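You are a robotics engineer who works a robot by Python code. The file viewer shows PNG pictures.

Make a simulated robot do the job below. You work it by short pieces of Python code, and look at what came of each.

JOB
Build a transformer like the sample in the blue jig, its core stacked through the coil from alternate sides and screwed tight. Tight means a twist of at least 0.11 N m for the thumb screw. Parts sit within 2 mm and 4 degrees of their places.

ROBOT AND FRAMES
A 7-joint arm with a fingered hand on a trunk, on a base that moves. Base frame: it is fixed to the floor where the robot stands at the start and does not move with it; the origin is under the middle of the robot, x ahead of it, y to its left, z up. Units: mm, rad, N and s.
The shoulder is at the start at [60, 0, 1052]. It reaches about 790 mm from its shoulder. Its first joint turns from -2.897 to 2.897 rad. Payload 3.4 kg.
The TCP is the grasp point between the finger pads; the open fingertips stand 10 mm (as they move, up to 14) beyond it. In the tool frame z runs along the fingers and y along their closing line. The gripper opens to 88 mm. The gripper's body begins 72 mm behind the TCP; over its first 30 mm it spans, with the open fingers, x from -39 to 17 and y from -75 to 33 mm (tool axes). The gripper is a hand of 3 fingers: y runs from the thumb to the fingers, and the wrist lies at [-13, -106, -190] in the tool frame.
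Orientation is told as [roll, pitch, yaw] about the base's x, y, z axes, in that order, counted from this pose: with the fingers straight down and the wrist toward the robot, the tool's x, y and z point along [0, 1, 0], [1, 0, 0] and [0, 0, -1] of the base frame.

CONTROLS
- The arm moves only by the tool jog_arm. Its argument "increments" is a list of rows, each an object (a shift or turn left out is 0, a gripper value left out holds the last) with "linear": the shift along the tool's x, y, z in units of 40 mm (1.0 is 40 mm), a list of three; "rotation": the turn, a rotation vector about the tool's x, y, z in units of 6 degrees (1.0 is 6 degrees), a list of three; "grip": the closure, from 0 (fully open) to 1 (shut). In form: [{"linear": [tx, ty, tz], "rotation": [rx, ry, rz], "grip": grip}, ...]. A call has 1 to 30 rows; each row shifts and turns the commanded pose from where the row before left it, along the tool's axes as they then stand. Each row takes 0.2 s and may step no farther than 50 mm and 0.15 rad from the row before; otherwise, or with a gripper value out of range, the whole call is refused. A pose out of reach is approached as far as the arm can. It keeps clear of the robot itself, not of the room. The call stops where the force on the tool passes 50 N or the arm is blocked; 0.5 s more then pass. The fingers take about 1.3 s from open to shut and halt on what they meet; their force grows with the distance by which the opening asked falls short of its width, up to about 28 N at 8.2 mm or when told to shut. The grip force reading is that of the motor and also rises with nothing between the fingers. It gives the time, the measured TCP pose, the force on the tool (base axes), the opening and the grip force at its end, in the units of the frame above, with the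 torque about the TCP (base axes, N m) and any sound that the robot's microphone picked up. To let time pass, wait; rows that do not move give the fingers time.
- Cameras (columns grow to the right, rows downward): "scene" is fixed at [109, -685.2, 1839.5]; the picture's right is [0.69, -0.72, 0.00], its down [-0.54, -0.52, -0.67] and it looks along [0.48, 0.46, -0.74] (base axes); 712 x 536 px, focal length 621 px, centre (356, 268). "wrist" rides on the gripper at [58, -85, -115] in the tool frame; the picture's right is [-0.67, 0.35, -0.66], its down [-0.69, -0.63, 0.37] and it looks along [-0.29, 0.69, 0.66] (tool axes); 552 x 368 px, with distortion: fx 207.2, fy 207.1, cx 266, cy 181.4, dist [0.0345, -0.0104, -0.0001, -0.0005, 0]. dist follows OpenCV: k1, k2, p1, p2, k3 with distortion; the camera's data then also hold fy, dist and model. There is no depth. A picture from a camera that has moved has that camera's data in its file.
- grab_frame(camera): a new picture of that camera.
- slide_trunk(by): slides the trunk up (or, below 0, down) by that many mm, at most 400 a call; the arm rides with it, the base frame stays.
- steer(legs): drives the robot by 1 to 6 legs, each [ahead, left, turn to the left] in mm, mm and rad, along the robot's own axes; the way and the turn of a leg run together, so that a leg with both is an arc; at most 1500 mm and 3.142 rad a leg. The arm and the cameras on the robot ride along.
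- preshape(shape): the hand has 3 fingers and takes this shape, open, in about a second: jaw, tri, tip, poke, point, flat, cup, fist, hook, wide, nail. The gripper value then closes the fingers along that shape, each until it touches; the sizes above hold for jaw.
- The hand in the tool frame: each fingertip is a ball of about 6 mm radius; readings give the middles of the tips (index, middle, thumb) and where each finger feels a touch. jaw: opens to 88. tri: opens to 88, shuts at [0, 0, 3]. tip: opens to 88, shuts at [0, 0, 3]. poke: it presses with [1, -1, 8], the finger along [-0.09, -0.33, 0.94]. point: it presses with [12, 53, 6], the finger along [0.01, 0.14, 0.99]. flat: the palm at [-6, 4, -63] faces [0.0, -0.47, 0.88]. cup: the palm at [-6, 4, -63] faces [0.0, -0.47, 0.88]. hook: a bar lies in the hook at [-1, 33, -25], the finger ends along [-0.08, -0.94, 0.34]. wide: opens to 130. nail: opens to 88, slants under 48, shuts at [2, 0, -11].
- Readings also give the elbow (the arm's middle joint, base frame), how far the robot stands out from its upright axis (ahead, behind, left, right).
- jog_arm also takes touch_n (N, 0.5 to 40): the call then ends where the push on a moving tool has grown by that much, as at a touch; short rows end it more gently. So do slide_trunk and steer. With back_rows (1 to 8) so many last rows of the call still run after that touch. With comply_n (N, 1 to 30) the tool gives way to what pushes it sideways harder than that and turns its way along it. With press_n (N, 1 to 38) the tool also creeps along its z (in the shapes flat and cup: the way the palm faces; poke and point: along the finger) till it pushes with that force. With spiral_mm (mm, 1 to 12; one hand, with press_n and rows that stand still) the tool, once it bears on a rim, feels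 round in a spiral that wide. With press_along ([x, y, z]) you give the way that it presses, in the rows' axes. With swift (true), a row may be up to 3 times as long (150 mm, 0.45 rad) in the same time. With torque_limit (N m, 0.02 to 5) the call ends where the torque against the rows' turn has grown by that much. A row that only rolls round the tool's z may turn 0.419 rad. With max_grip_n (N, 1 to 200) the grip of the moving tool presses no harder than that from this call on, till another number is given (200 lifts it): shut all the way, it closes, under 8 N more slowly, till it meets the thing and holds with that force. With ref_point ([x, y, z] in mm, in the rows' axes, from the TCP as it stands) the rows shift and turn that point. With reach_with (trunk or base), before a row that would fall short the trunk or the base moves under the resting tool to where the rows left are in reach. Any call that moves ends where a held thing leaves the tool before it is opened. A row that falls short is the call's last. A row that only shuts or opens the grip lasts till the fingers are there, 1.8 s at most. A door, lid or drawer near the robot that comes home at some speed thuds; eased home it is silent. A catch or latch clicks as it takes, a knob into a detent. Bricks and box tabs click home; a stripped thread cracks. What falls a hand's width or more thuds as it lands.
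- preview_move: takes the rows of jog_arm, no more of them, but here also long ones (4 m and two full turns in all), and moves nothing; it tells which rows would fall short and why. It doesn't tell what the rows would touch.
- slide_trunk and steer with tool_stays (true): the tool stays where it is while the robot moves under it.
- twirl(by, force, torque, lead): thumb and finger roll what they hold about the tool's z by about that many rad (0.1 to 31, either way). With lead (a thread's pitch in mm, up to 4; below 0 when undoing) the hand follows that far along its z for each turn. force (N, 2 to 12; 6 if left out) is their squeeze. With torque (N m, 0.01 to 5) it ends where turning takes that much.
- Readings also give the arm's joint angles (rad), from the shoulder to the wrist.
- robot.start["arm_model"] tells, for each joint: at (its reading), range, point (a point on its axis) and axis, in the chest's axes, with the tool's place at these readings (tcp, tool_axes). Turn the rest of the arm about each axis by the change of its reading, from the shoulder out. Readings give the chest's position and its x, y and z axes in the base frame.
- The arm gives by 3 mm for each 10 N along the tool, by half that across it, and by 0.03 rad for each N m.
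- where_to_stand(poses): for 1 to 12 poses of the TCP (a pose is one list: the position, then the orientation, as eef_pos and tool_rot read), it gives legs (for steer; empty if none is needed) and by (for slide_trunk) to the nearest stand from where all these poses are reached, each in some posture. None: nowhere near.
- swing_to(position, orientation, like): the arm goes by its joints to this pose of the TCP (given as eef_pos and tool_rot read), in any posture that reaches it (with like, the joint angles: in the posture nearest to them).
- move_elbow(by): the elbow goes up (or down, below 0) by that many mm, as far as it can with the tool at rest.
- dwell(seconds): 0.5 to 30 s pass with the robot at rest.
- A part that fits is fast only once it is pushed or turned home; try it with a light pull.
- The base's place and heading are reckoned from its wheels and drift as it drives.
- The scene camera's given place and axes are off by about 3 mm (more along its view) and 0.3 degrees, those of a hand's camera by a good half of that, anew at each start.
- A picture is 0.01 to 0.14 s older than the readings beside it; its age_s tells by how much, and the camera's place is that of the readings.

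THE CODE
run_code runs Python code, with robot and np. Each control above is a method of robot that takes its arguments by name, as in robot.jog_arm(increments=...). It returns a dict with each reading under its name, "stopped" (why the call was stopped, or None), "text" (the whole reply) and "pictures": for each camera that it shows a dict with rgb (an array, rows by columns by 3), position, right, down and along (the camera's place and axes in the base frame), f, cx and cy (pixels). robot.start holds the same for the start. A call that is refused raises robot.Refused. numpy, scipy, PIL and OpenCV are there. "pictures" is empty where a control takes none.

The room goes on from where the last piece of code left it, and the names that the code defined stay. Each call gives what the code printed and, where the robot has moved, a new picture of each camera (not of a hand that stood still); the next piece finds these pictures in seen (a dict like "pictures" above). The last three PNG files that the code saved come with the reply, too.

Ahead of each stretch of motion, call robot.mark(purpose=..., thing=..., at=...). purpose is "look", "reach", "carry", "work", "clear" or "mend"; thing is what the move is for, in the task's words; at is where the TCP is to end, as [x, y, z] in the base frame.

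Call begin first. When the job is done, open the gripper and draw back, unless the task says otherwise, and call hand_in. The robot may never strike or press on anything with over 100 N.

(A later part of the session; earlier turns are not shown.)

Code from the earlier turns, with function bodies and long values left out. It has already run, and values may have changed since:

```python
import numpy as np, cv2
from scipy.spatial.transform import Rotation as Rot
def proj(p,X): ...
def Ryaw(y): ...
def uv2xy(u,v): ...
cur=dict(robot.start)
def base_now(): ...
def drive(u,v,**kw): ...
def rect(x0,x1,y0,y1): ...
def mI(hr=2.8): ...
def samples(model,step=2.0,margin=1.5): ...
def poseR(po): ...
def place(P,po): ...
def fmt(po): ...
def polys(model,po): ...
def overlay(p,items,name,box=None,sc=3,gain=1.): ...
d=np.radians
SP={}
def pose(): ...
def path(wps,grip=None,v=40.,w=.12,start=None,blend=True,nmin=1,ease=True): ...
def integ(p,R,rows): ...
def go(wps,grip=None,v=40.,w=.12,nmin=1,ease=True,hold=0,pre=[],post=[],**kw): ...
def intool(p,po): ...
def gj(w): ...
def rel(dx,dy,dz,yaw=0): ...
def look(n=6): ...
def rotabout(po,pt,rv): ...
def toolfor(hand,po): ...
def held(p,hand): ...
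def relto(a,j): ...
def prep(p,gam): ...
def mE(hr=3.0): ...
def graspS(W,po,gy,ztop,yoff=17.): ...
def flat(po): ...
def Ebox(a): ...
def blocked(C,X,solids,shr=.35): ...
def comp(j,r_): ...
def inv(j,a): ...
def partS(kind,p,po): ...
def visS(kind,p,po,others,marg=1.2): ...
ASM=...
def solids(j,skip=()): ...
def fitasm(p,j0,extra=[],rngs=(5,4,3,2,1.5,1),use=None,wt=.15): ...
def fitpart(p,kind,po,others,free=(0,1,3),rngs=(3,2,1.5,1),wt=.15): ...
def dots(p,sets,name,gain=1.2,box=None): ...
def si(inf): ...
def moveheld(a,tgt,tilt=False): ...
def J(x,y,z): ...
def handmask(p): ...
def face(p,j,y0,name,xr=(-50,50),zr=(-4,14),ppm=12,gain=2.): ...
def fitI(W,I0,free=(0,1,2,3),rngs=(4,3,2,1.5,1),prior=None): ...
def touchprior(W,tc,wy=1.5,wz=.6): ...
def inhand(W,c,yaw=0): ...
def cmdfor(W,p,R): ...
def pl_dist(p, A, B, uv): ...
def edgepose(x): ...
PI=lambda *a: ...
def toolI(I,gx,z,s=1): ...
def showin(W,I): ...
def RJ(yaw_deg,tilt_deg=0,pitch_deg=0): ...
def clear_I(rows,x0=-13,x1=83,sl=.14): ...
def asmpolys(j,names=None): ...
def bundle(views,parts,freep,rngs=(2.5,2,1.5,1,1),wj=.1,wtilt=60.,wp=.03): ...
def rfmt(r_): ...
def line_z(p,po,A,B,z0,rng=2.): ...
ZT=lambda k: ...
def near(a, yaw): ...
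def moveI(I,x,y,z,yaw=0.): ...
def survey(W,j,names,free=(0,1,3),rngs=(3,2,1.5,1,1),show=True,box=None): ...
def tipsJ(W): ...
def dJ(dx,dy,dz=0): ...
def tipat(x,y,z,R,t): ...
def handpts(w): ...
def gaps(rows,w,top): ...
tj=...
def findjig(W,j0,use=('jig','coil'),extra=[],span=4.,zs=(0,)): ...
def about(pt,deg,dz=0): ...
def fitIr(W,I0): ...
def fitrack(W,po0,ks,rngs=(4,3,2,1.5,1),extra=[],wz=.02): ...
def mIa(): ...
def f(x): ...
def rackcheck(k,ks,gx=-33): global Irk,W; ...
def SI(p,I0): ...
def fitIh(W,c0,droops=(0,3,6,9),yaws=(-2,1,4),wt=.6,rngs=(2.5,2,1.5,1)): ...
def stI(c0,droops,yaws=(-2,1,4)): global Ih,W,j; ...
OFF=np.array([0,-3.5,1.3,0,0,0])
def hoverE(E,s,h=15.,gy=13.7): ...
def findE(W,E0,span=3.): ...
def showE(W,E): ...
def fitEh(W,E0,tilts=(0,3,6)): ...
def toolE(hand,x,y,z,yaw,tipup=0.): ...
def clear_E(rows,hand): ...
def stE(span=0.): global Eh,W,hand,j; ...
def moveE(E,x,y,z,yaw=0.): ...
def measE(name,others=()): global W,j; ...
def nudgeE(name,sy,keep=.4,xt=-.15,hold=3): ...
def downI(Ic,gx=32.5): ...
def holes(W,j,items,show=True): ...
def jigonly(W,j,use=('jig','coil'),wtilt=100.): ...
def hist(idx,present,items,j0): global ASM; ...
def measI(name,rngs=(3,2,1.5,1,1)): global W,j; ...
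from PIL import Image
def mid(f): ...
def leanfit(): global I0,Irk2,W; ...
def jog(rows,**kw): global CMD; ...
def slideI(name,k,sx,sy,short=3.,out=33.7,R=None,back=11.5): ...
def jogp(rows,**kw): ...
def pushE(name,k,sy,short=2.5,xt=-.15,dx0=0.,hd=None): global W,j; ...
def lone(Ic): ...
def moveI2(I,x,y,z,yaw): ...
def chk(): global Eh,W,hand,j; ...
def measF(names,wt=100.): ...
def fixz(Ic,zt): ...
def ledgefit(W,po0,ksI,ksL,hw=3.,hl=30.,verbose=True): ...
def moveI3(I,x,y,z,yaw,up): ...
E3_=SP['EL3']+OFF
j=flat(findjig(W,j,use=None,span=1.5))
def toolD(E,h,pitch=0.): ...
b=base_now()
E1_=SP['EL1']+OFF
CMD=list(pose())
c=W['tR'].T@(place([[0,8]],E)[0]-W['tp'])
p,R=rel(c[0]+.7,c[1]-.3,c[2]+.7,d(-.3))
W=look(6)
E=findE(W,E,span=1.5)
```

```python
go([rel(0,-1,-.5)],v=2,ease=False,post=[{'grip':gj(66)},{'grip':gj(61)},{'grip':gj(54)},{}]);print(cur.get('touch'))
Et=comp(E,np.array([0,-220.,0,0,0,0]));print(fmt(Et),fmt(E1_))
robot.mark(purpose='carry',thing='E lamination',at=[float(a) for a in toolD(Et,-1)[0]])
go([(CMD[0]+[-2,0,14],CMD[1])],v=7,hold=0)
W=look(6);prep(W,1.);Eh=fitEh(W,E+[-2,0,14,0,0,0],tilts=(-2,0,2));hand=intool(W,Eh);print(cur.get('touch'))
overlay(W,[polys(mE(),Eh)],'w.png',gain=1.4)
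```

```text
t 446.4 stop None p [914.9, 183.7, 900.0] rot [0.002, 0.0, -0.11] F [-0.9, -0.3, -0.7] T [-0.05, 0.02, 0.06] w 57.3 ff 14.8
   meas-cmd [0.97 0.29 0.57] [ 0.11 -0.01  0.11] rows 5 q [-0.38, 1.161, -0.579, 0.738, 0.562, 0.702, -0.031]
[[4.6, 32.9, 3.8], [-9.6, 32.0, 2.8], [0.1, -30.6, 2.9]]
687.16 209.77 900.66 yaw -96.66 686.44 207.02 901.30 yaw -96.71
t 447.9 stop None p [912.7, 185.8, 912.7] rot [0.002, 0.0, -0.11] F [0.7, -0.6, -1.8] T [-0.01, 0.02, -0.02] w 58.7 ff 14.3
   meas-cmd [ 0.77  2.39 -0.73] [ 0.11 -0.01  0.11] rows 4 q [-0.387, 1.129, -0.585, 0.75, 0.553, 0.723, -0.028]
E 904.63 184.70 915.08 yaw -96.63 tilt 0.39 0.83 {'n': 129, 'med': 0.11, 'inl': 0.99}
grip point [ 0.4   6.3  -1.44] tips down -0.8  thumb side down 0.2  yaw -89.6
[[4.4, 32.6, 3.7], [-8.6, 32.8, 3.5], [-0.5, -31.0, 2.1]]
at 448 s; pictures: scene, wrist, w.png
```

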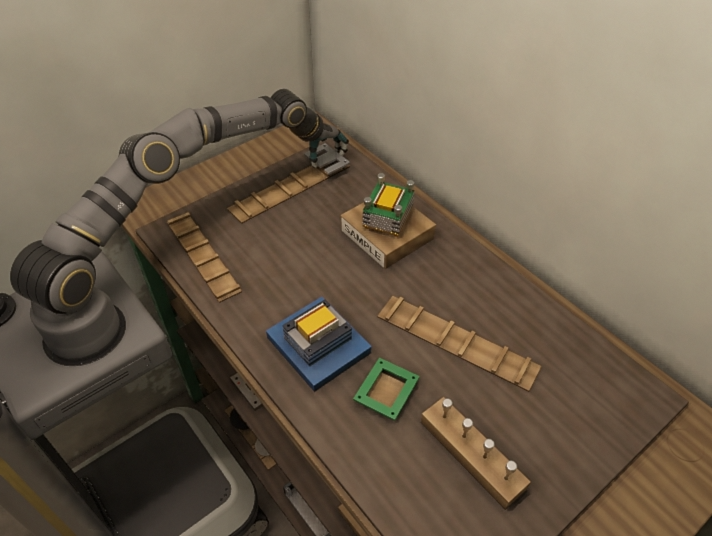

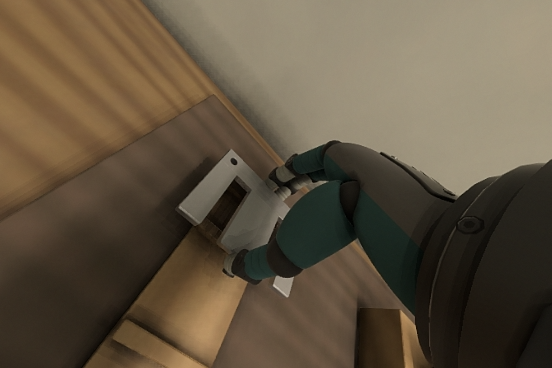

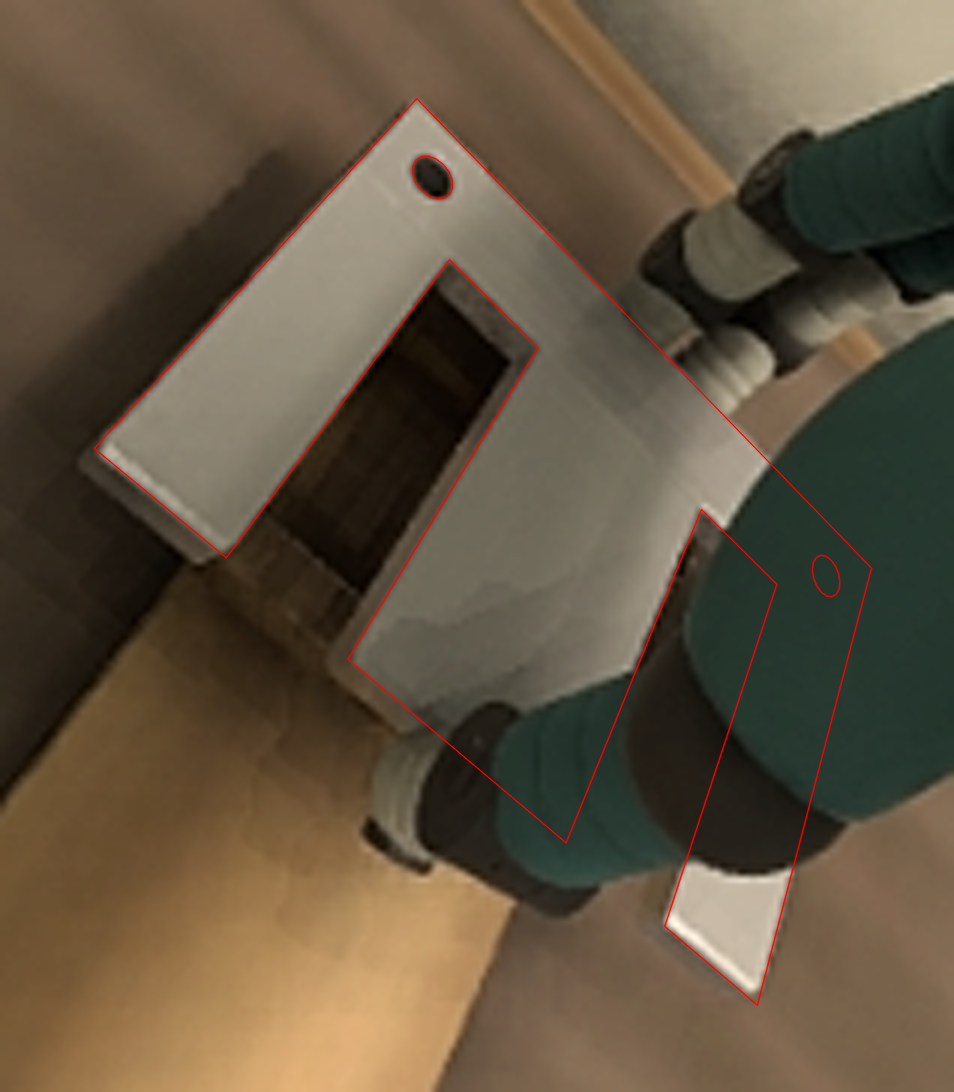

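```python
Et[2]=900.6;p,R=toolfor(hand,Et)
jogp(path([(p+[40,-4.5,17],R,20),(p+[0,0,7],R)],v=32,start=tuple(CMD))+[{}])
W=look(6);prep(W,1.);Eh=fitEh(W,held(W,hand),tilts=(-2,0,2));hand=intool(W,Eh)
overlay(W,[polys(mE(),Eh),[place(np.c_[rect(-30,30,y_-3,y_+3),np.full(4,-6.)],Et) for y_ in(-12,32)]],'w.png',gain=1.4,box=(60,100,330,368),sc=4)
```

```text
t 450.5 stop None p [693.7, 208.7, 906.9] rot [-0.003, -0.017, -0.105] F [0.0, 0.4, -2.1] T [-0.01, -0.01, 0.02] w 58.5 ff 14.7
   meas-cmd [-0.78  0.23  0.83] [-0.02 -0.13  0.23] rows 10 q [-1.005, 0.34, -0.799, 2.133, 0.429, 0.134, -0.105]
E 687.60 209.81 907.27 yaw -97.18 tilt -0.56 0.32 {'n': 129, 'med': 0.115, 'inl': 0.98}
grip point [ 0.34  6.72 -1.03] tips down -1.2  thumb side down -0.4  yaw -88.9
at 451 s; pictures: scene, wrist, w.png
```

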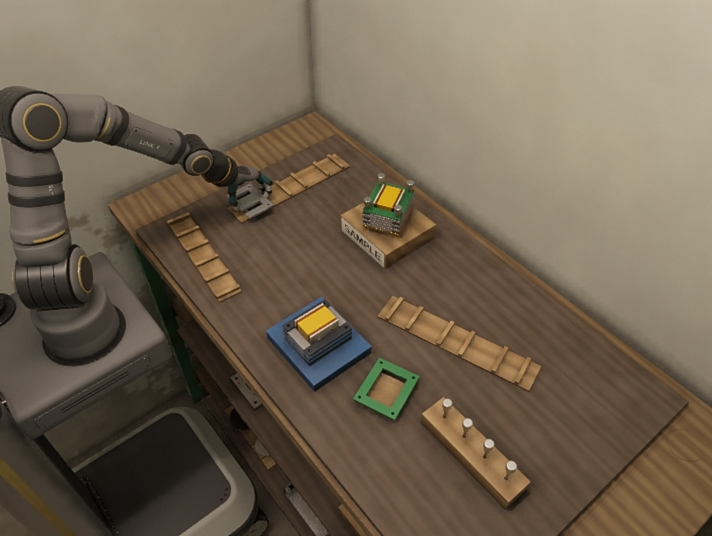

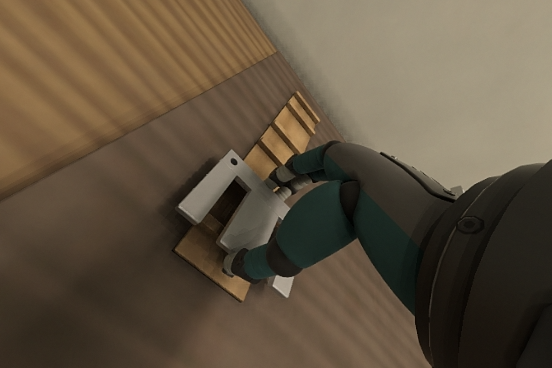

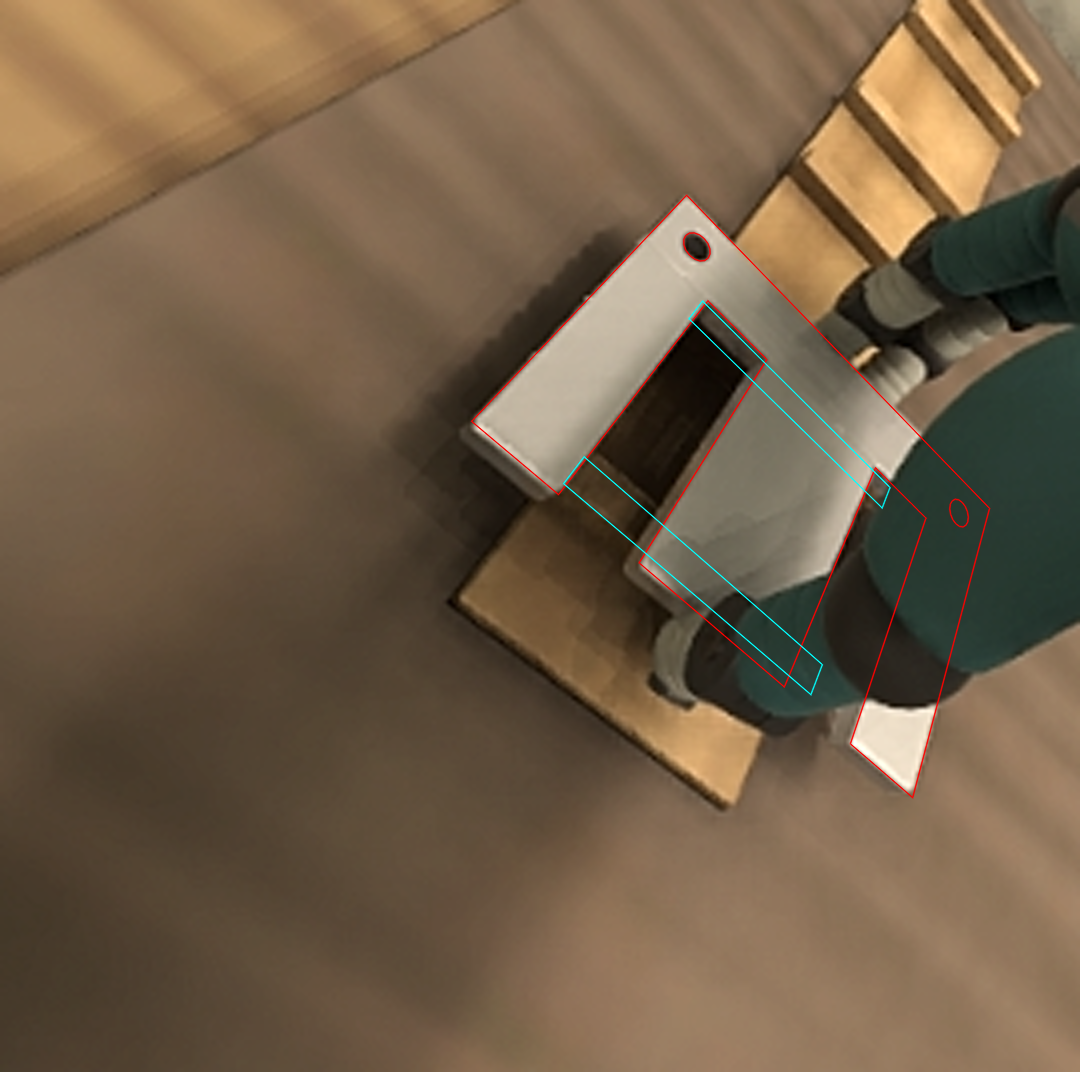

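```python
go([(CMD[0]+[0,0,-7.3],CMD[1])],v=3,touch_n=3,hold=2);print(cur['mean force'])
jog([{'grip':gj(71)},{},{}])
W=look(6);prep(W,1.);E=findE(W,Et,span=1.5)
```

```text
t 451.9 stop None p [694.3, 208.4, 899.8] rot [-0.003, -0.017, -0.105] F [-0.8, -0.6, -1.5] T [-0.01, 0.01, 0.0] w 57.7 ff 13.1
   meas-cmd [-0.18 -0.07  1.03] [-0.02 -0.13  0.23] rows 6 q [-0.97, 0.353, -0.757, 2.133, 0.443, 0.117, -0.115]
[-0.14, 0.11, -2.3]
t 453.5 stop None p [695.2, 208.3, 901.1] rot [-0.001, -0.019, -0.105] F [0.0, -0.5, -0.5] T [-0.02, 0.0, 0.04] w 71.3 ff 0.1
   meas-cmd [ 0.72 -0.17  2.33] [ 0.08 -0.26  0.23] rows 3 q [-0.963, 0.354, -0.752, 2.131, 0.445, 0.117, -0.119]
E 687.22 209.44 898.95 yaw -97.24 {'n': 128, 'med': 0.098, 'inl': 1.0} grip point in tool [-0.08  6.38 -0.07]
at 454 s; pictures: scene, wrist
```

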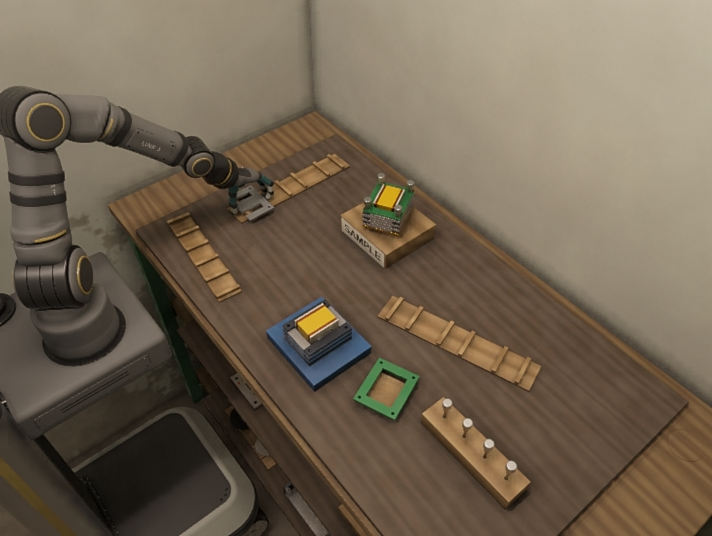

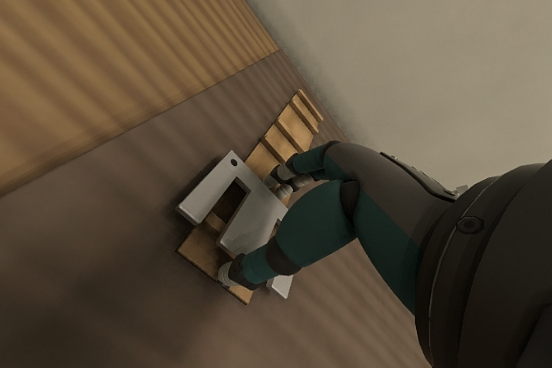

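```python
E[2]=900.3;p,R=hoverE(E,-1,17)
robot.mark(purpose='reach',thing='E lamination',at=[float(a) for a in p-[0,0,18]])
pre=path([(CMD[0]+[0,0,17],CMD[1])],v=10,ease=False,start=tuple(CMD));st=integ(CMD[0],CMD[1],pre)[-1]
jogp(pre+path([((p+st[0])/2+[0,0,8],Ryaw(d(38)),15),(p,R)],grip=(gj(66),3),v=25,w=.145,start=st)+[{},{}])
W=look(6);prep(W,1.);E=findE(W,E);print(cur['fingertips'])
overlay(W,[polys(mE(),E)],'w.png',gain=1.2)
```

```text
t 457.0 stop None p [703.2, 224.8, 918.5] rot [-0.003, -0.001, 1.446] F [0.3, 0.3, 0.0] T [-0.01, 0.0, 0.02] w 68.4 ff 0.1
   meas-cmd [0.24 0.22 1.2 ] [ 0.04 -0.18  0.09] rows 17 q [0.031, 0.59, 0.084, 1.559, 0.695, 1.077, -1.895]
E 687.68 210.67 899.14 yaw -97.26 {'n': 203, 'med': 0.119, 'inl': 0.97} grip point in tool [ -0.22 -15.74  18.15]
[[5.3, 39.5, 4.0], [-8.7, 39.2, 2.9], [0.3, -39.6, 3.4]]
at 457 s; pictures: scene, wrist, w.png
```

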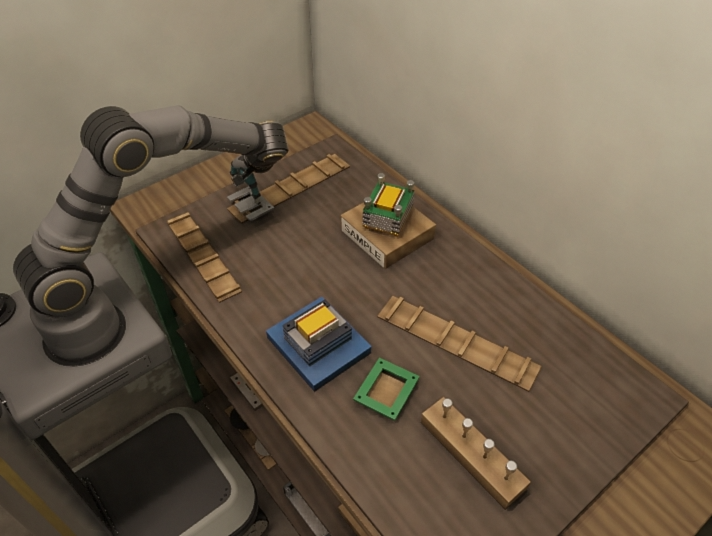

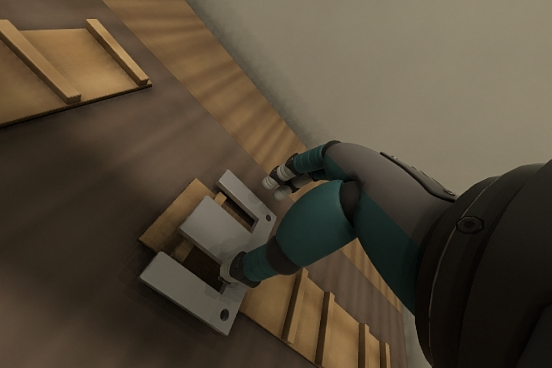

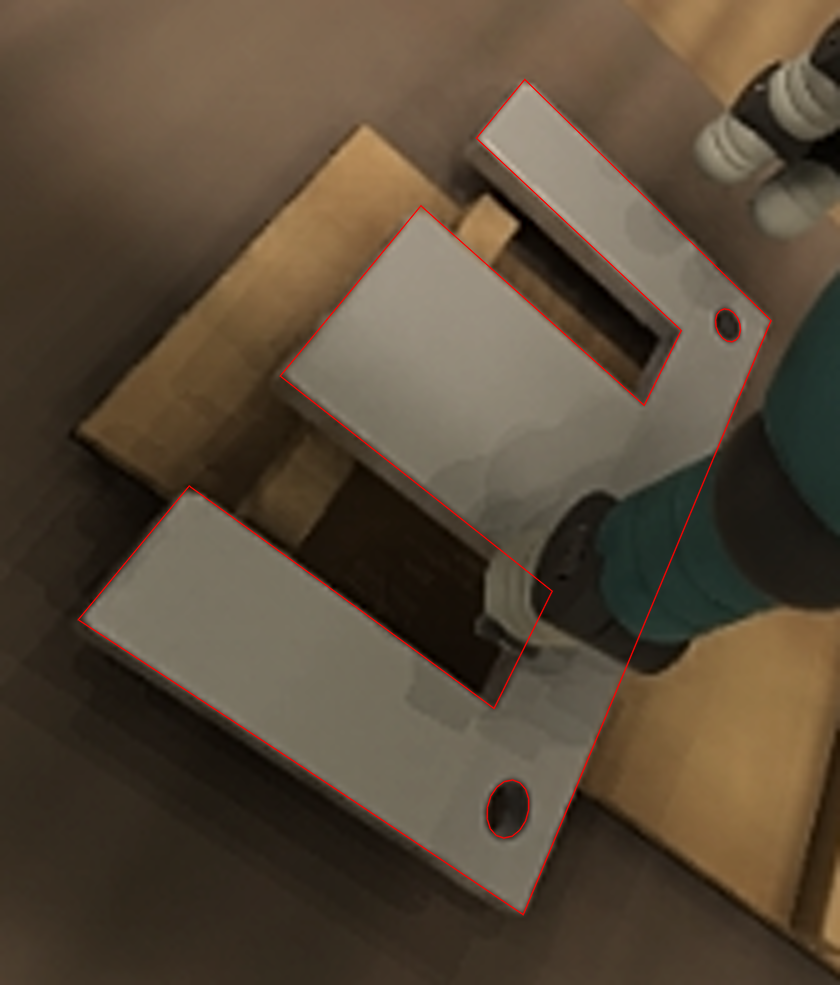

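```python
p,R=graspS(W,E,13.7,-.9,yoff=16.4)
jogp(path([(p+[0,0,11],R,3),(p,R)],v=5,start=tuple(CMD))+[{},{}],touch_n=4)
W=look(6);prep(W,1.);E=findE(W,E,span=1.5);print(cur['fingertips'],cur.get('touch'))
```

```text
t 458.8 stop None p [703.7, 225.4, 900.3] rot [-0.003, -0.001, 1.444] F [0.1, 0.0, -0.7] T [-0.03, 0.04, 0.0] w 68.4 ff 0.0
   meas-cmd [0.44 0.2  2.05] [ 0.04 -0.18  0.06] rows 8 q [0.035, 0.627, 0.091, 1.567, 0.705, 1.038, -1.923]
E 687.19 210.55 898.43 yaw -97.29 {'n': 168, 'med': 0.121, 'inl': 0.96} grip point in tool [  0.38 -16.57  -0.2 ]
[[5.3, 39.5, 4.0], [-8.7, 39.2, 2.9], [0.3, -39.6, 3.4]] None
at 459 s; pictures: scene, wrist
```

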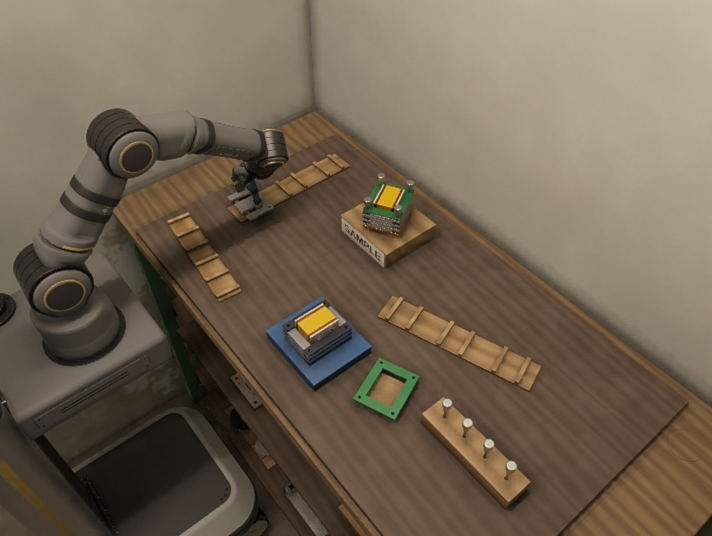

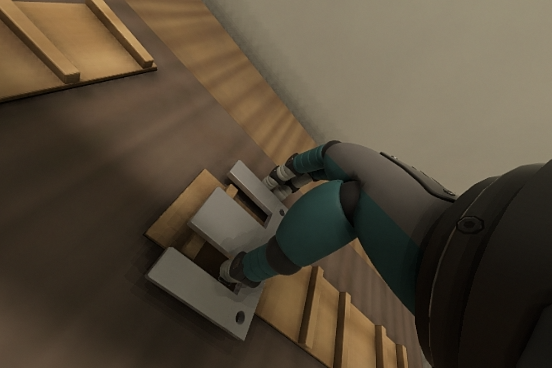

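```python
go([rel(.4,0,.4)],v=2,ease=False,post=[{'grip':gj(61.5)},{'grip':gj(53.5)},{}])
robot.mark(purpose='carry',thing='E lamination',at=[float(a) for a in J(16,-46,ZT(6))])
go([(CMD[0]+[0,0,18],CMD[1])],v=7,hold=0)
W=look(6);prep(W,1.);Eh=fitEh(W,E+[0,0,18,0,0,0]);hand=intool(W,Eh);print(cur.get('touch'))
k=6;z=ZT(k)+5
rows=path([(*toolE(hand,108,200,z,-140),50),(*toolE(hand,110,30,z+4,-176),30),(*toolE(hand,104,-86,z+3,-180),35),(*toolE(hand,15,-86,z+2,-180,1),12),toolE(hand,0,-72,z,-180,1.5)],v=36,w=.14,start=tuple(CMD))+[{},{}]
clear_E(rows,hand);gaps(rows,59,41);print(robot.preview_move(increments=rows)['text'][:300])
```

```text
t 460.3 stop None p [704.7, 225.1, 898.7] rot [-0.003, -0.001, 1.444] F [-0.8, -0.6, 0.0] T [0.02, 0.0, 0.03] w 60.9 ff 27.1
   meas-cmd [ 1.83 -0.16  0.85] [ 0.04 -0.18  0.06] rows 4 q [0.037, 0.628, 0.091, 1.567, 0.705, 1.037, -1.925]
t 461.7 stop None p [704.6, 225.3, 915.1] rot [-0.003, -0.003, 1.444] F [-0.3, 0.9, -1.5] T [0.05, 0.01, 0.03] w 60.8 ff 25.2
   meas-cmd [ 1.73  0.04 -0.75] [ 0.15 -0.19  0.06] rows 5 q [0.035, 0.593, 0.091, 1.562, 0.695, 1.068, -1.897]
E 686.95 211.62 916.78 yaw -96.83 tilt -0.05 -0.14 {'n': 170, 'med': 0.117, 'inl': 0.96}
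grip point [  0.35 -15.43  -1.  ] tips down -0.1  thumb side down -0.1  yaw -0.5
[[4.7, 31.9, 3.5], [-9.7, 32.3, 3.0], [-0.2, -32.8, 2.6]]
[[ 113  116  119  121  124  126  128  128  128  127  127  126  124  122
   115   83   48   24   15   15   15]
 [ 400  365  331  297  262  228  193  157  122   87   52   17  -19  -54
   -88 -100 -100  -94  -86  -86  -86]
 [  13   19   24   29   35   40   44   46   47   47   48   49   49   48
    48   47   47   46   45   45   45]
 [ 318  289  256  222  189  158  127   98   70   48   36   31   28   27
    34   38   38   33   24   24   24]
 [   8   13   19   24   30   35   39   41   41   42   43   44   43   43
    43   42   42   40   39   39   39]]
tcp xyz | gap to coil, stack, jig
[[ 113  116  119  121  124  126  128  128  128  127  127  126  124  122
   115   83   48   24   15   15   15]
 [ 400  365  331  297  262  228  193  157  122   87   52   17  -19  -54
   -88 -100 -100  -94  -86  -86  -86]
 [  13   19   24   29   35   40   44   46   47   47   48   49   49   48
    48   47   47   46   45   45   45]
 [ 338  305  273  241  211  181  151  122   95   71   54   49   47   53
    70   69   68   62   54   54   54]
 [ 319  285  253  221  190  160  131  102   74   50   36   35   33   34
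    49   53   53   46   36   36   36]
 [ 283  250  219  188  158  130  102   76   55   45   45   45   44   43
    41   44   43   40   36   36   36]]
every row is in reach
fingertips at the last pose, as now bent (base frame): [[583.0, -264.0, 948.0], [581.0, -279.0, 948.0], [512.0, -260.0, 948.0]]
at 462 s; pictures: scene, wrist
```

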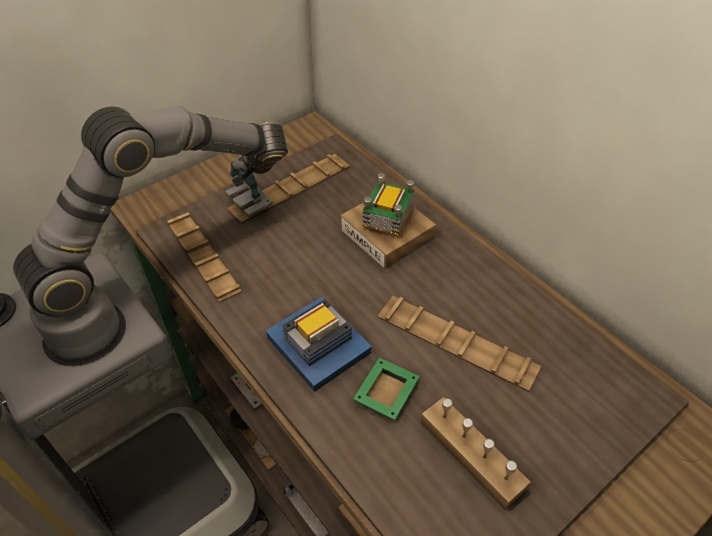

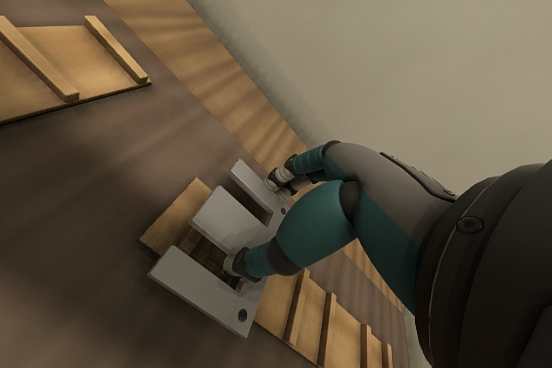

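```python
jog(rows)
stE(4.)
h=holes(W,j,[('I6-',-40.45,31.5,ZT(6)),('I6+',39.55,31.5,ZT(6)),('I5-',-39.9,-32.1,ZT(5)),('I5+',40.1,-32.3,ZT(5))])
```

```text
t 466.0 stop None p [548.2, -266.2, 950.7] rot [0.017, -0.007, -0.129] F [-0.7, -0.2, -1.3] T [-0.05, -0.04, -0.02] w 60.8 ff 25.1
   meas-cmd [ 2.65 -2.12  0.18] [-0.46 -0.22  0.09] rows 21 q [0.764, 0.613, -0.375, 1.456, 0.976, 0.991, -1.546]
E 532.51 -248.06 950.45 yaw 171.55 tilt -1.60 -0.74 {'n': 169, 'med': 0.093, 'inl': 0.94}
grip point [  0.53 -15.26  -0.37] tips down 2.5  thumb side down 0.6  yaw 1.1
jig 539.14 -173.02 903.89 yaw -7.27 {'n': 577, 'med': 0.29, 'inl': 0.72}
dx 2.92 dy -75.28 dz 46.55 dyaw -1.18 tilt -1.60 -0.74 
 tip undersides [ 43.5 -52.3  40.6] [  3.5 -51.5  39.9] [-36.5 -50.6  39.3] back [   2.2 -115.4   41.6] thumb [-18.09 -89.41  43.7 ]
  I5- x -39.99 y -31.94 r 3.30 n 16 | per mm of z: -0.22 -0.01
  I5+ x 40.35 y -32.24 r 2.86 n 16 | per mm of z: -0.85 -0.01
at 466 s; pictures: scene, wrist, w.png
```

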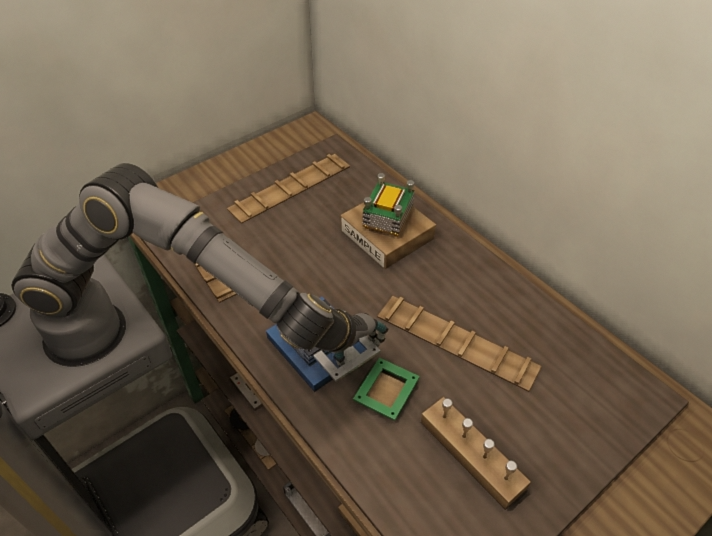

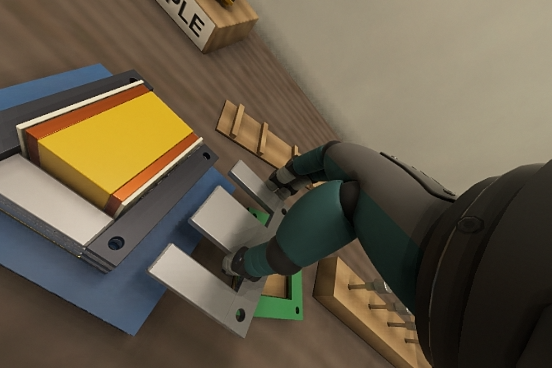

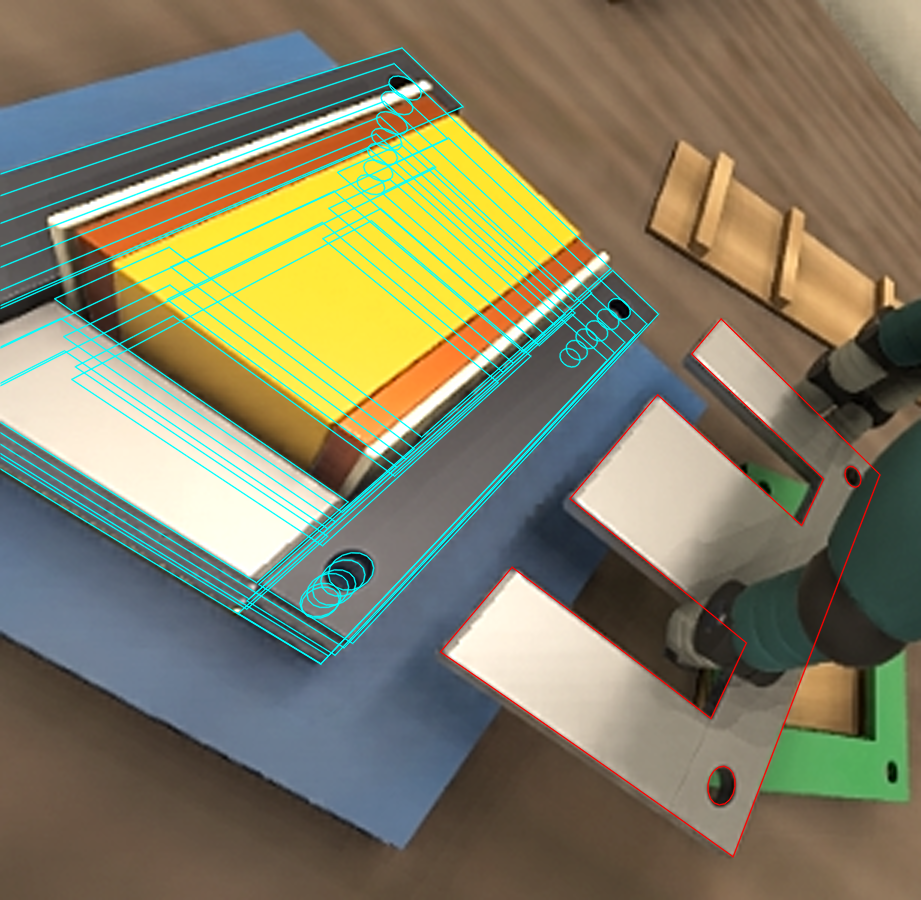

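```python
go([(*moveE(Eh,-.1,-60,ZT(k)+3.5,np.pi),4),moveE(Eh,-.1,-50.5,ZT(k)+1.7,np.pi)],v=6,w=.03,touch_n=4,hold=3)
def chk():
    global W,Eh,hand,j
    W=look(10);prep(W,1.);Eh=fitEh(W,held(W,hand),tilts=(0,1.5));hand=intool(W,Eh);jp=j.copy()
    for use in ([n for n in ASM if n!='coil'],['coil'],None):
        ja,inf=fitasm(W,jp,use=use,extra=[('E',Eh)],rngs=(3,2,1.5,1,1));print(fmt(ja),si(inf),relto(Eh,flat(ja)))
    j=flat(ja);loc=lambda *a:(poseR(j).T@(place([a],Eh)[0]-j[:3])).round(1)
    print('tip undersides',loc(-40,-24,-6),loc(0,-24,-6),loc(40,-24,-6),'back',loc(0,40,-6),'thumb',tj(W,[0,-36,2.7]),cur['mean force'])
    overlay(W,[polys(mE(),Eh),polys(mI(3),comp(j,ASM['I5'][1]))],'w.png',gain=1.2,box=(60,90,330,368),sc=4)
chk()
```

```text
t 468.2 stop None p [547.3, -238.5, 947.5] rot [0.022, -0.002, -0.113] F [-0.1, -0.1, -1.3] T [0.0, -0.02, 0.01] w 60.8 ff 24.7
   meas-cmd [1.28 0.34 1.04] [-0.14  0.02 -0.18] rows 9 q [0.731, 0.538, -0.365, 1.581, 0.972, 0.946, -1.576]
E 532.48 -223.29 946.58 yaw 173.09 tilt -1.64 -0.38 {'n': 169, 'med': 0.092, 'inl': 0.95}
grip point [  0.24 -15.31  -0.52] tips down 2.8  thumb side down 0.5  yaw 0.4
539.59 -173.52 903.48 yaw -7.15 {'n': 305, 'med': 0.327, 'inl': 0.72} dx -0.86 dy -50.26 dz 43.10 dyaw 0.24 tilt -1.64 -0.38
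539.96 -173.61 903.05 yaw -7.37 {'n': 176, 'med': 0.205, 'inl': 0.66} dx -1.04 dy -50.22 dz 43.53 dyaw 0.46 tilt -1.64 -0.38
539.83 -173.61 903.24 yaw -7.39 {'n': 484, 'med': 0.363, 'inl': 0.59} dx -0.89 dy -50.21 dz 43.34 dyaw 0.48 tilt -1.64 -0.38
tip undersides [ 39.  -26.   37.1] [ -1.  -26.4  36.7] [-41.  -26.7  36.3] back [ -0.5 -90.4  38.5] thumb [-21.45 -64.39  40.46] [0.23, 0.08, -2.12]
at 468 s; pictures: scene, wrist, w.png
```

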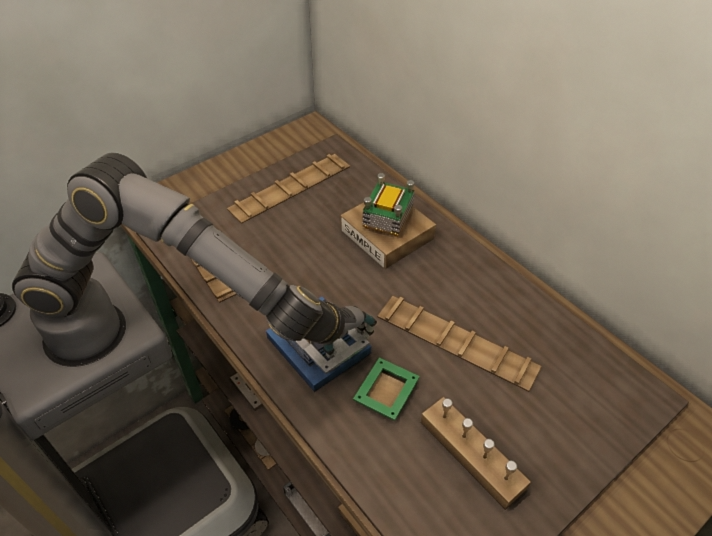

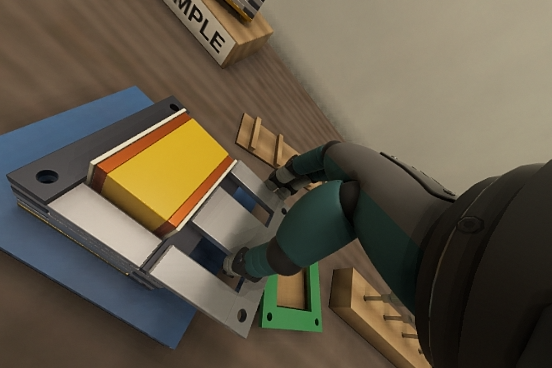

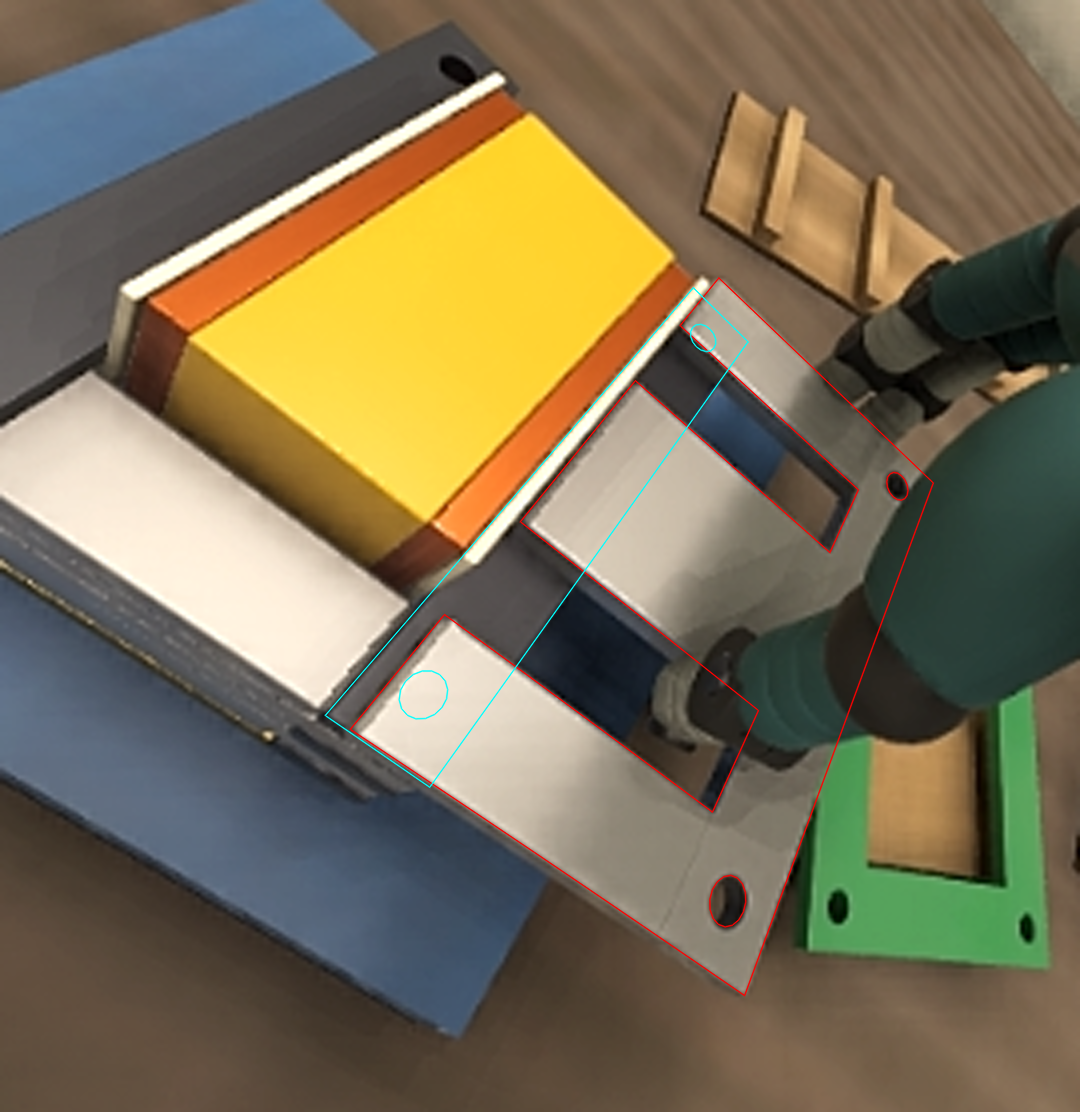

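```python
def tight(wts=(10,40)):
    for wt in wts:
        Js,Rl,st=bundle([(W,j,list(ASM),[('E',Eh)])],ASM,{},rngs=(2.5,2,1.5,1,1),wtilt=wt,wj=.03);jt=Js[0]
        loc=lambda *a:(poseR(jt).T@(place([a],Eh)[0]-jt[:3])).round(2)
        print(fmt(jt),{k_[1]:v for k_,v in st.items()},'\n  tips',loc(-40,-24,-6),loc(0,-24,-6),loc(40,-24,-6),'origin',loc(0,0,0),'back',loc(0,40,-6))
    return jt
jt=tight()
```

```text
539.60 -173.50 903.38 yaw -7.15 tilt 0.35 0.33 {'jig': (123, 0.09), 'coil': (176, 0.31), 'I1': (7, 0.9), 'I3': (8, 0.76), 'I5': (20, 0.18), 'E5': (46, 0.51), 'I6': (101, 0.13)} 
  tips [ 38.86 -26.09  37.33] [ -1.13 -26.26  36.67] [-41.12 -26.44  36.02] origin [ -1.14 -50.05  43.46] back [ -0.88 -90.23  38.79]
539.60 -173.50 903.38 yaw -7.15 tilt 0.35 0.32 {'jig': (123, 0.09), 'coil': (176, 0.31), 'I1': (7, 0.9), 'I3': (8, 0.76), 'I5': (20, 0.18), 'E5': (46, 0.52), 'I6': (101, 0.14)} 
  tips [ 38.87 -26.09  37.32] [ -1.13 -26.26  36.67] [-41.12 -26.44  36.02] origin [ -1.13 -50.05  43.46] back [ -0.88 -90.23  38.78]
at 468 s; pictures: none, as the robot has not moved
```

```python
Js,Rl,st=bundle([(W,j,list(ASM),[('E',Eh)])],ASM,{'coil':(0,1,3),'E5':(0,1,3),'I5':(0,1,3)},rngs=(2.5,2,1.5,1,1),wtilt=30,wj=.03);jt=Js[0]
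print(fmt(jt),{k_[1]:v for k_,v in st.items()});[print(n,rfmt(Rl[n])) for n in('coil','E5','I5')]
loc=lambda *a:(poseR(jt).T@(place([a],Eh)[0]-jt[:3])).round(2)
print('tips',loc(-40,-24,-6),loc(0,-24,-6),loc(40,-24,-6),'origin',loc(0,0,0),'back',loc(0,40,-6))
Pc,T_,ID=visS('coil',W,comp(jt,Rl['coil']),[('E',Eh)]+solids(jt,('coil',)))
im=np.array(Image.fromarray(W['rgb'][90:300,30:260]).resize((230*5,210*5),Image.BICUBIC))
for P_,c in((place(Pc,comp(jt,Rl['coil'])),(255,0,0)),(place(samples(mE(),2)[0],comp(jt,Rl['E5'])),(0,255,255))):
    for u,v in (proj(W,P_)-[30,90]+.5)*5-.5: cv2.circle(im,(int(u),int(v)),1,c,-1)
Image.fromarray(im).save('w.png')
```

```text
539.60 -173.51 903.37 yaw -7.15 tilt 0.37 0.34 {'jig': (115, 0.08), 'coil': (179, 0.29), 'I1': (7, 0.91), 'I3': (8, 0.76), 'E4': (12, 0.56), 'I5': (20, 0.08), 'E5': (30, 0.51), 'I6': (101, 0.11)}
coil dx -0.28 dy 0.16 dz -7.65 dyaw -0.44
E5 dx 0.05 dy -0.95 dz 34.80 dyaw 0.16
I5 dx 0.06 dy -32.07 dz 34.80 dyaw -0.77
tips [ 38.86 -26.07  37.36] [ -1.14 -26.25  36.69] [-41.13 -26.42  36.02] origin [ -1.15 -50.03  43.49] back [ -0.89 -90.21  38.83]
at 468 s; pictures: w.png
```

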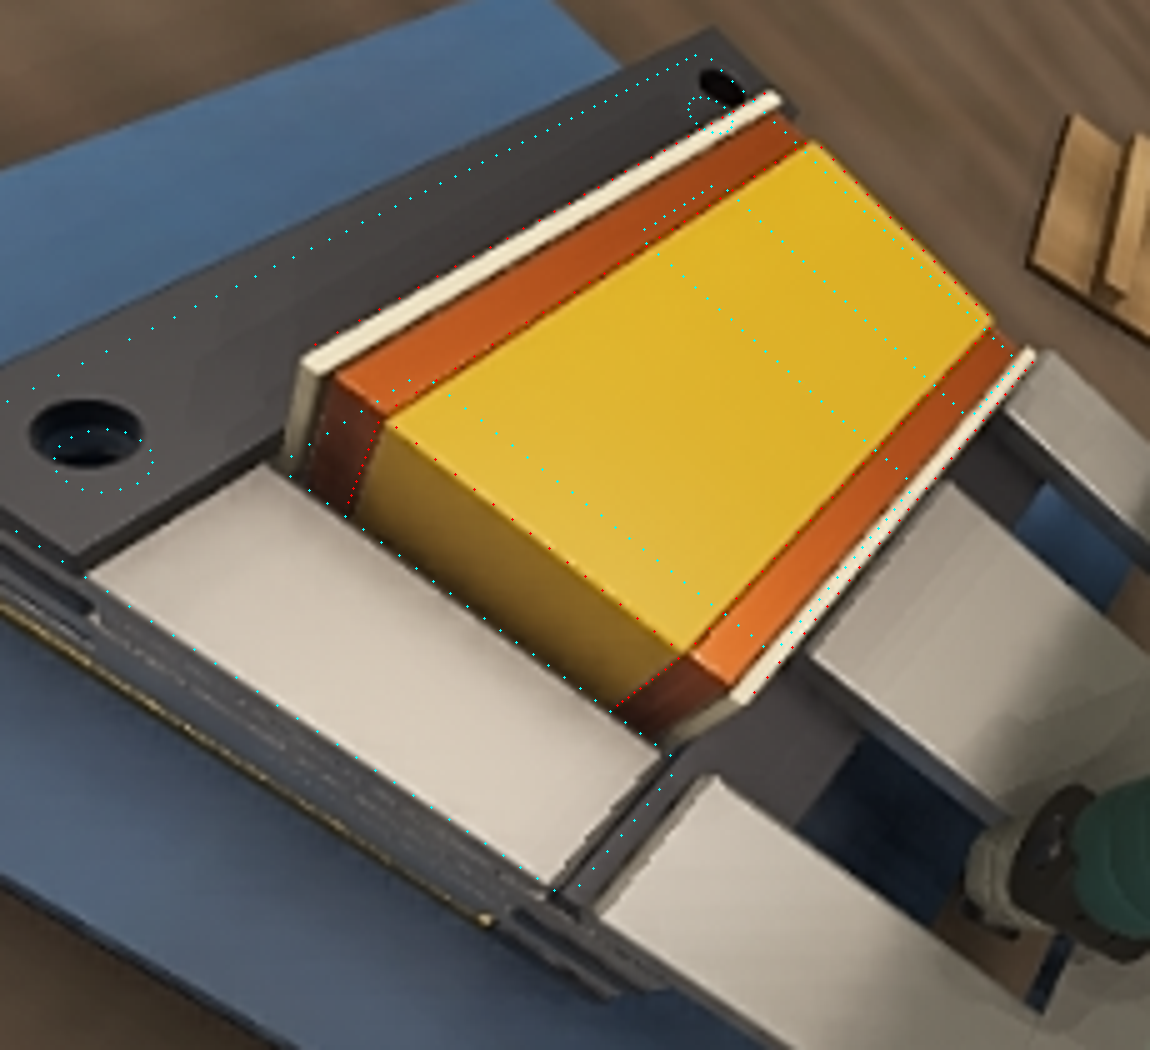

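```python
def mv6(x,y,z,tipdown=0.):
    t=comp(jt,np.array([x,y,z,np.pi,0,0]));t[3]=near(Eh,t[3]);t=rotabout(t,place([[0,0]],t)[0],poseR(t)[:,0]*d(tipdown));return moveheld(Eh,t,tilt=True)
go([mv6(-.25,-49.5,ZT(k)+1.1,.3)],v=1.5,w=.012,ease=False,hold=3)
def chk6():
    global W,Eh,hand,jt,j
    W=look(10);prep(W,1.);Eh=fitEh(W,held(W,hand),tilts=(0,1.5));hand=intool(W,Eh)
    jt=tight((30,));j=flat(jt);print('thumb',((W['tp']+W['tR']@[0,-36,2.7]-jt[:3])@poseR(jt)).round(1),'index',((W['tp']+W['tR']@[4.9,37,3]-jt[:3])@poseR(jt)).round(1),cur['mean force'])
chk6()
```

```text
t 469.5 stop None p [548.3, -239.4, 945.5] rot [0.049, 0.018, -0.113] F [-0.1, -0.2, -1.7] T [-0.01, -0.04, 0.03] w 60.7 ff 25.1
   meas-cmd [ 1.4  -0.94  1.27] [-0.19  0.24  0.06] rows 6 q [0.73, 0.562, -0.368, 1.545, 0.955, 0.979, -1.536]
E 533.11 -223.94 944.96 yaw 174.23 tilt -0.09 0.47 {'n': 169, 'med': 0.103, 'inl': 0.95}
grip point [ -0.81 -15.18  -0.56] tips down 2.9  thumb side down 0.5  yaw -0.8
539.41 -173.25 902.60 yaw -7.15 tilt 0.37 0.46 {'jig': (125, 0.15), 'coil': (174, 0.32), 'I1': (8, 0.75), 'I3': (8, 0.94), 'I5': (21, 0.18), 'E5': (46, 0.59), 'I6': (99, 0.13)} 
  tips [ 39.1  -25.93  36.47] [ -0.89 -26.9   36.44] [-40.88 -27.87  36.42] origin [ -0.31 -50.84  42.64] back [  0.66 -90.88  36.96]
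thumb [-20.8 -63.8  39.7] index [ 52.1 -58.1  39. ] [-0.08, -0.2, -2.01]
at 470 s; pictures: scene, wrist
```

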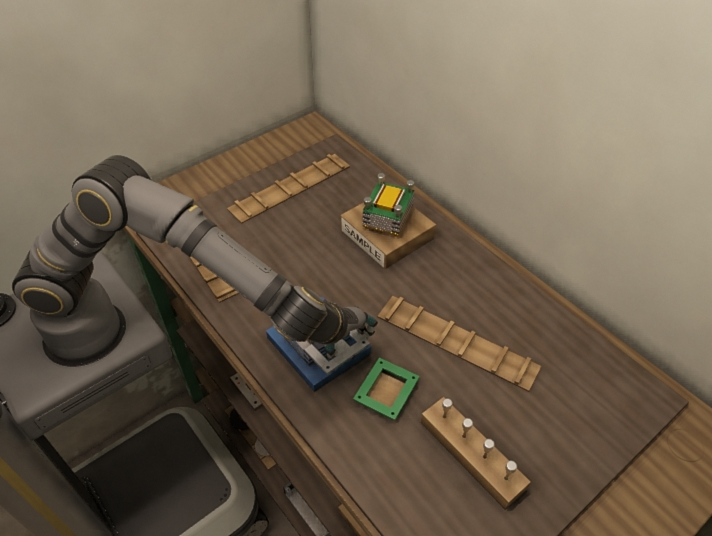

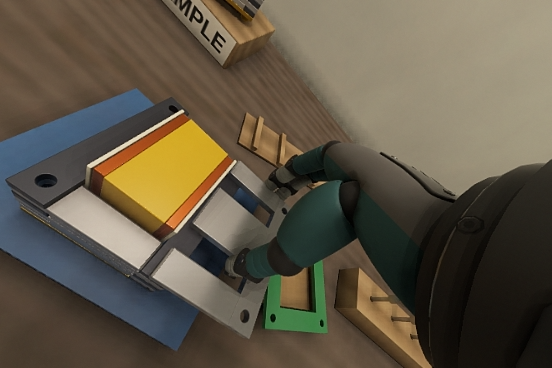

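```python
p,R=about(J(0,-64,0),-1.);p=p+poseR(j)@[0,0,-.9]
go([(p+poseR(j)@[0,1,0],R,.5),(p+poseR(j)@[0,7,0],R)],v=2,w=.012,ease=False,touch_n=3,hold=2)
chk6()
```

```text
t 471.1 stop None p [547.6, -232.6, 946.1] rot [0.047, 0.013, -0.129] F [0.6, 0.8, -2.3] T [-0.01, -0.03, 0.01] w 61.1 ff 25.2
   meas-cmd [-0.14 -0.82  2.77] [-0.34 -0.03  0.14] rows 7 q [0.717, 0.538, -0.368, 1.587, 0.958, 0.949, -1.532]
E 534.62 -215.86 943.80 yaw 171.77 tilt -0.67 0.28 {'n': 165, 'med': 0.09, 'inl': 0.92}
grip point [  0.43 -15.27  -0.42] tips down 3.5  thumb side down 0.6  yaw 0.8
539.98 -172.76 902.58 yaw -7.11 tilt 0.32 0.39 {'jig': (132, 0.15), 'coil': (176, 0.37), 'I1': (8, 0.74), 'I3': (8, 0.96), 'I5': (11, 0.6), 'E5': (42, 0.6), 'I6': (101, 0.14)} 
  tips [ 40.19 -20.12  35.2 ] [  0.2  -19.35  35.02] [-39.8  -18.57  34.85] origin [ -0.3  -43.24  41.43] back [ -1.05 -83.32  36.1 ]
thumb [-21.3 -57.1  38.6] index [ 51.7 -52.6  38.1] [0.04, 0.47, -2.03]
at 471 s; pictures: scene, wrist
```

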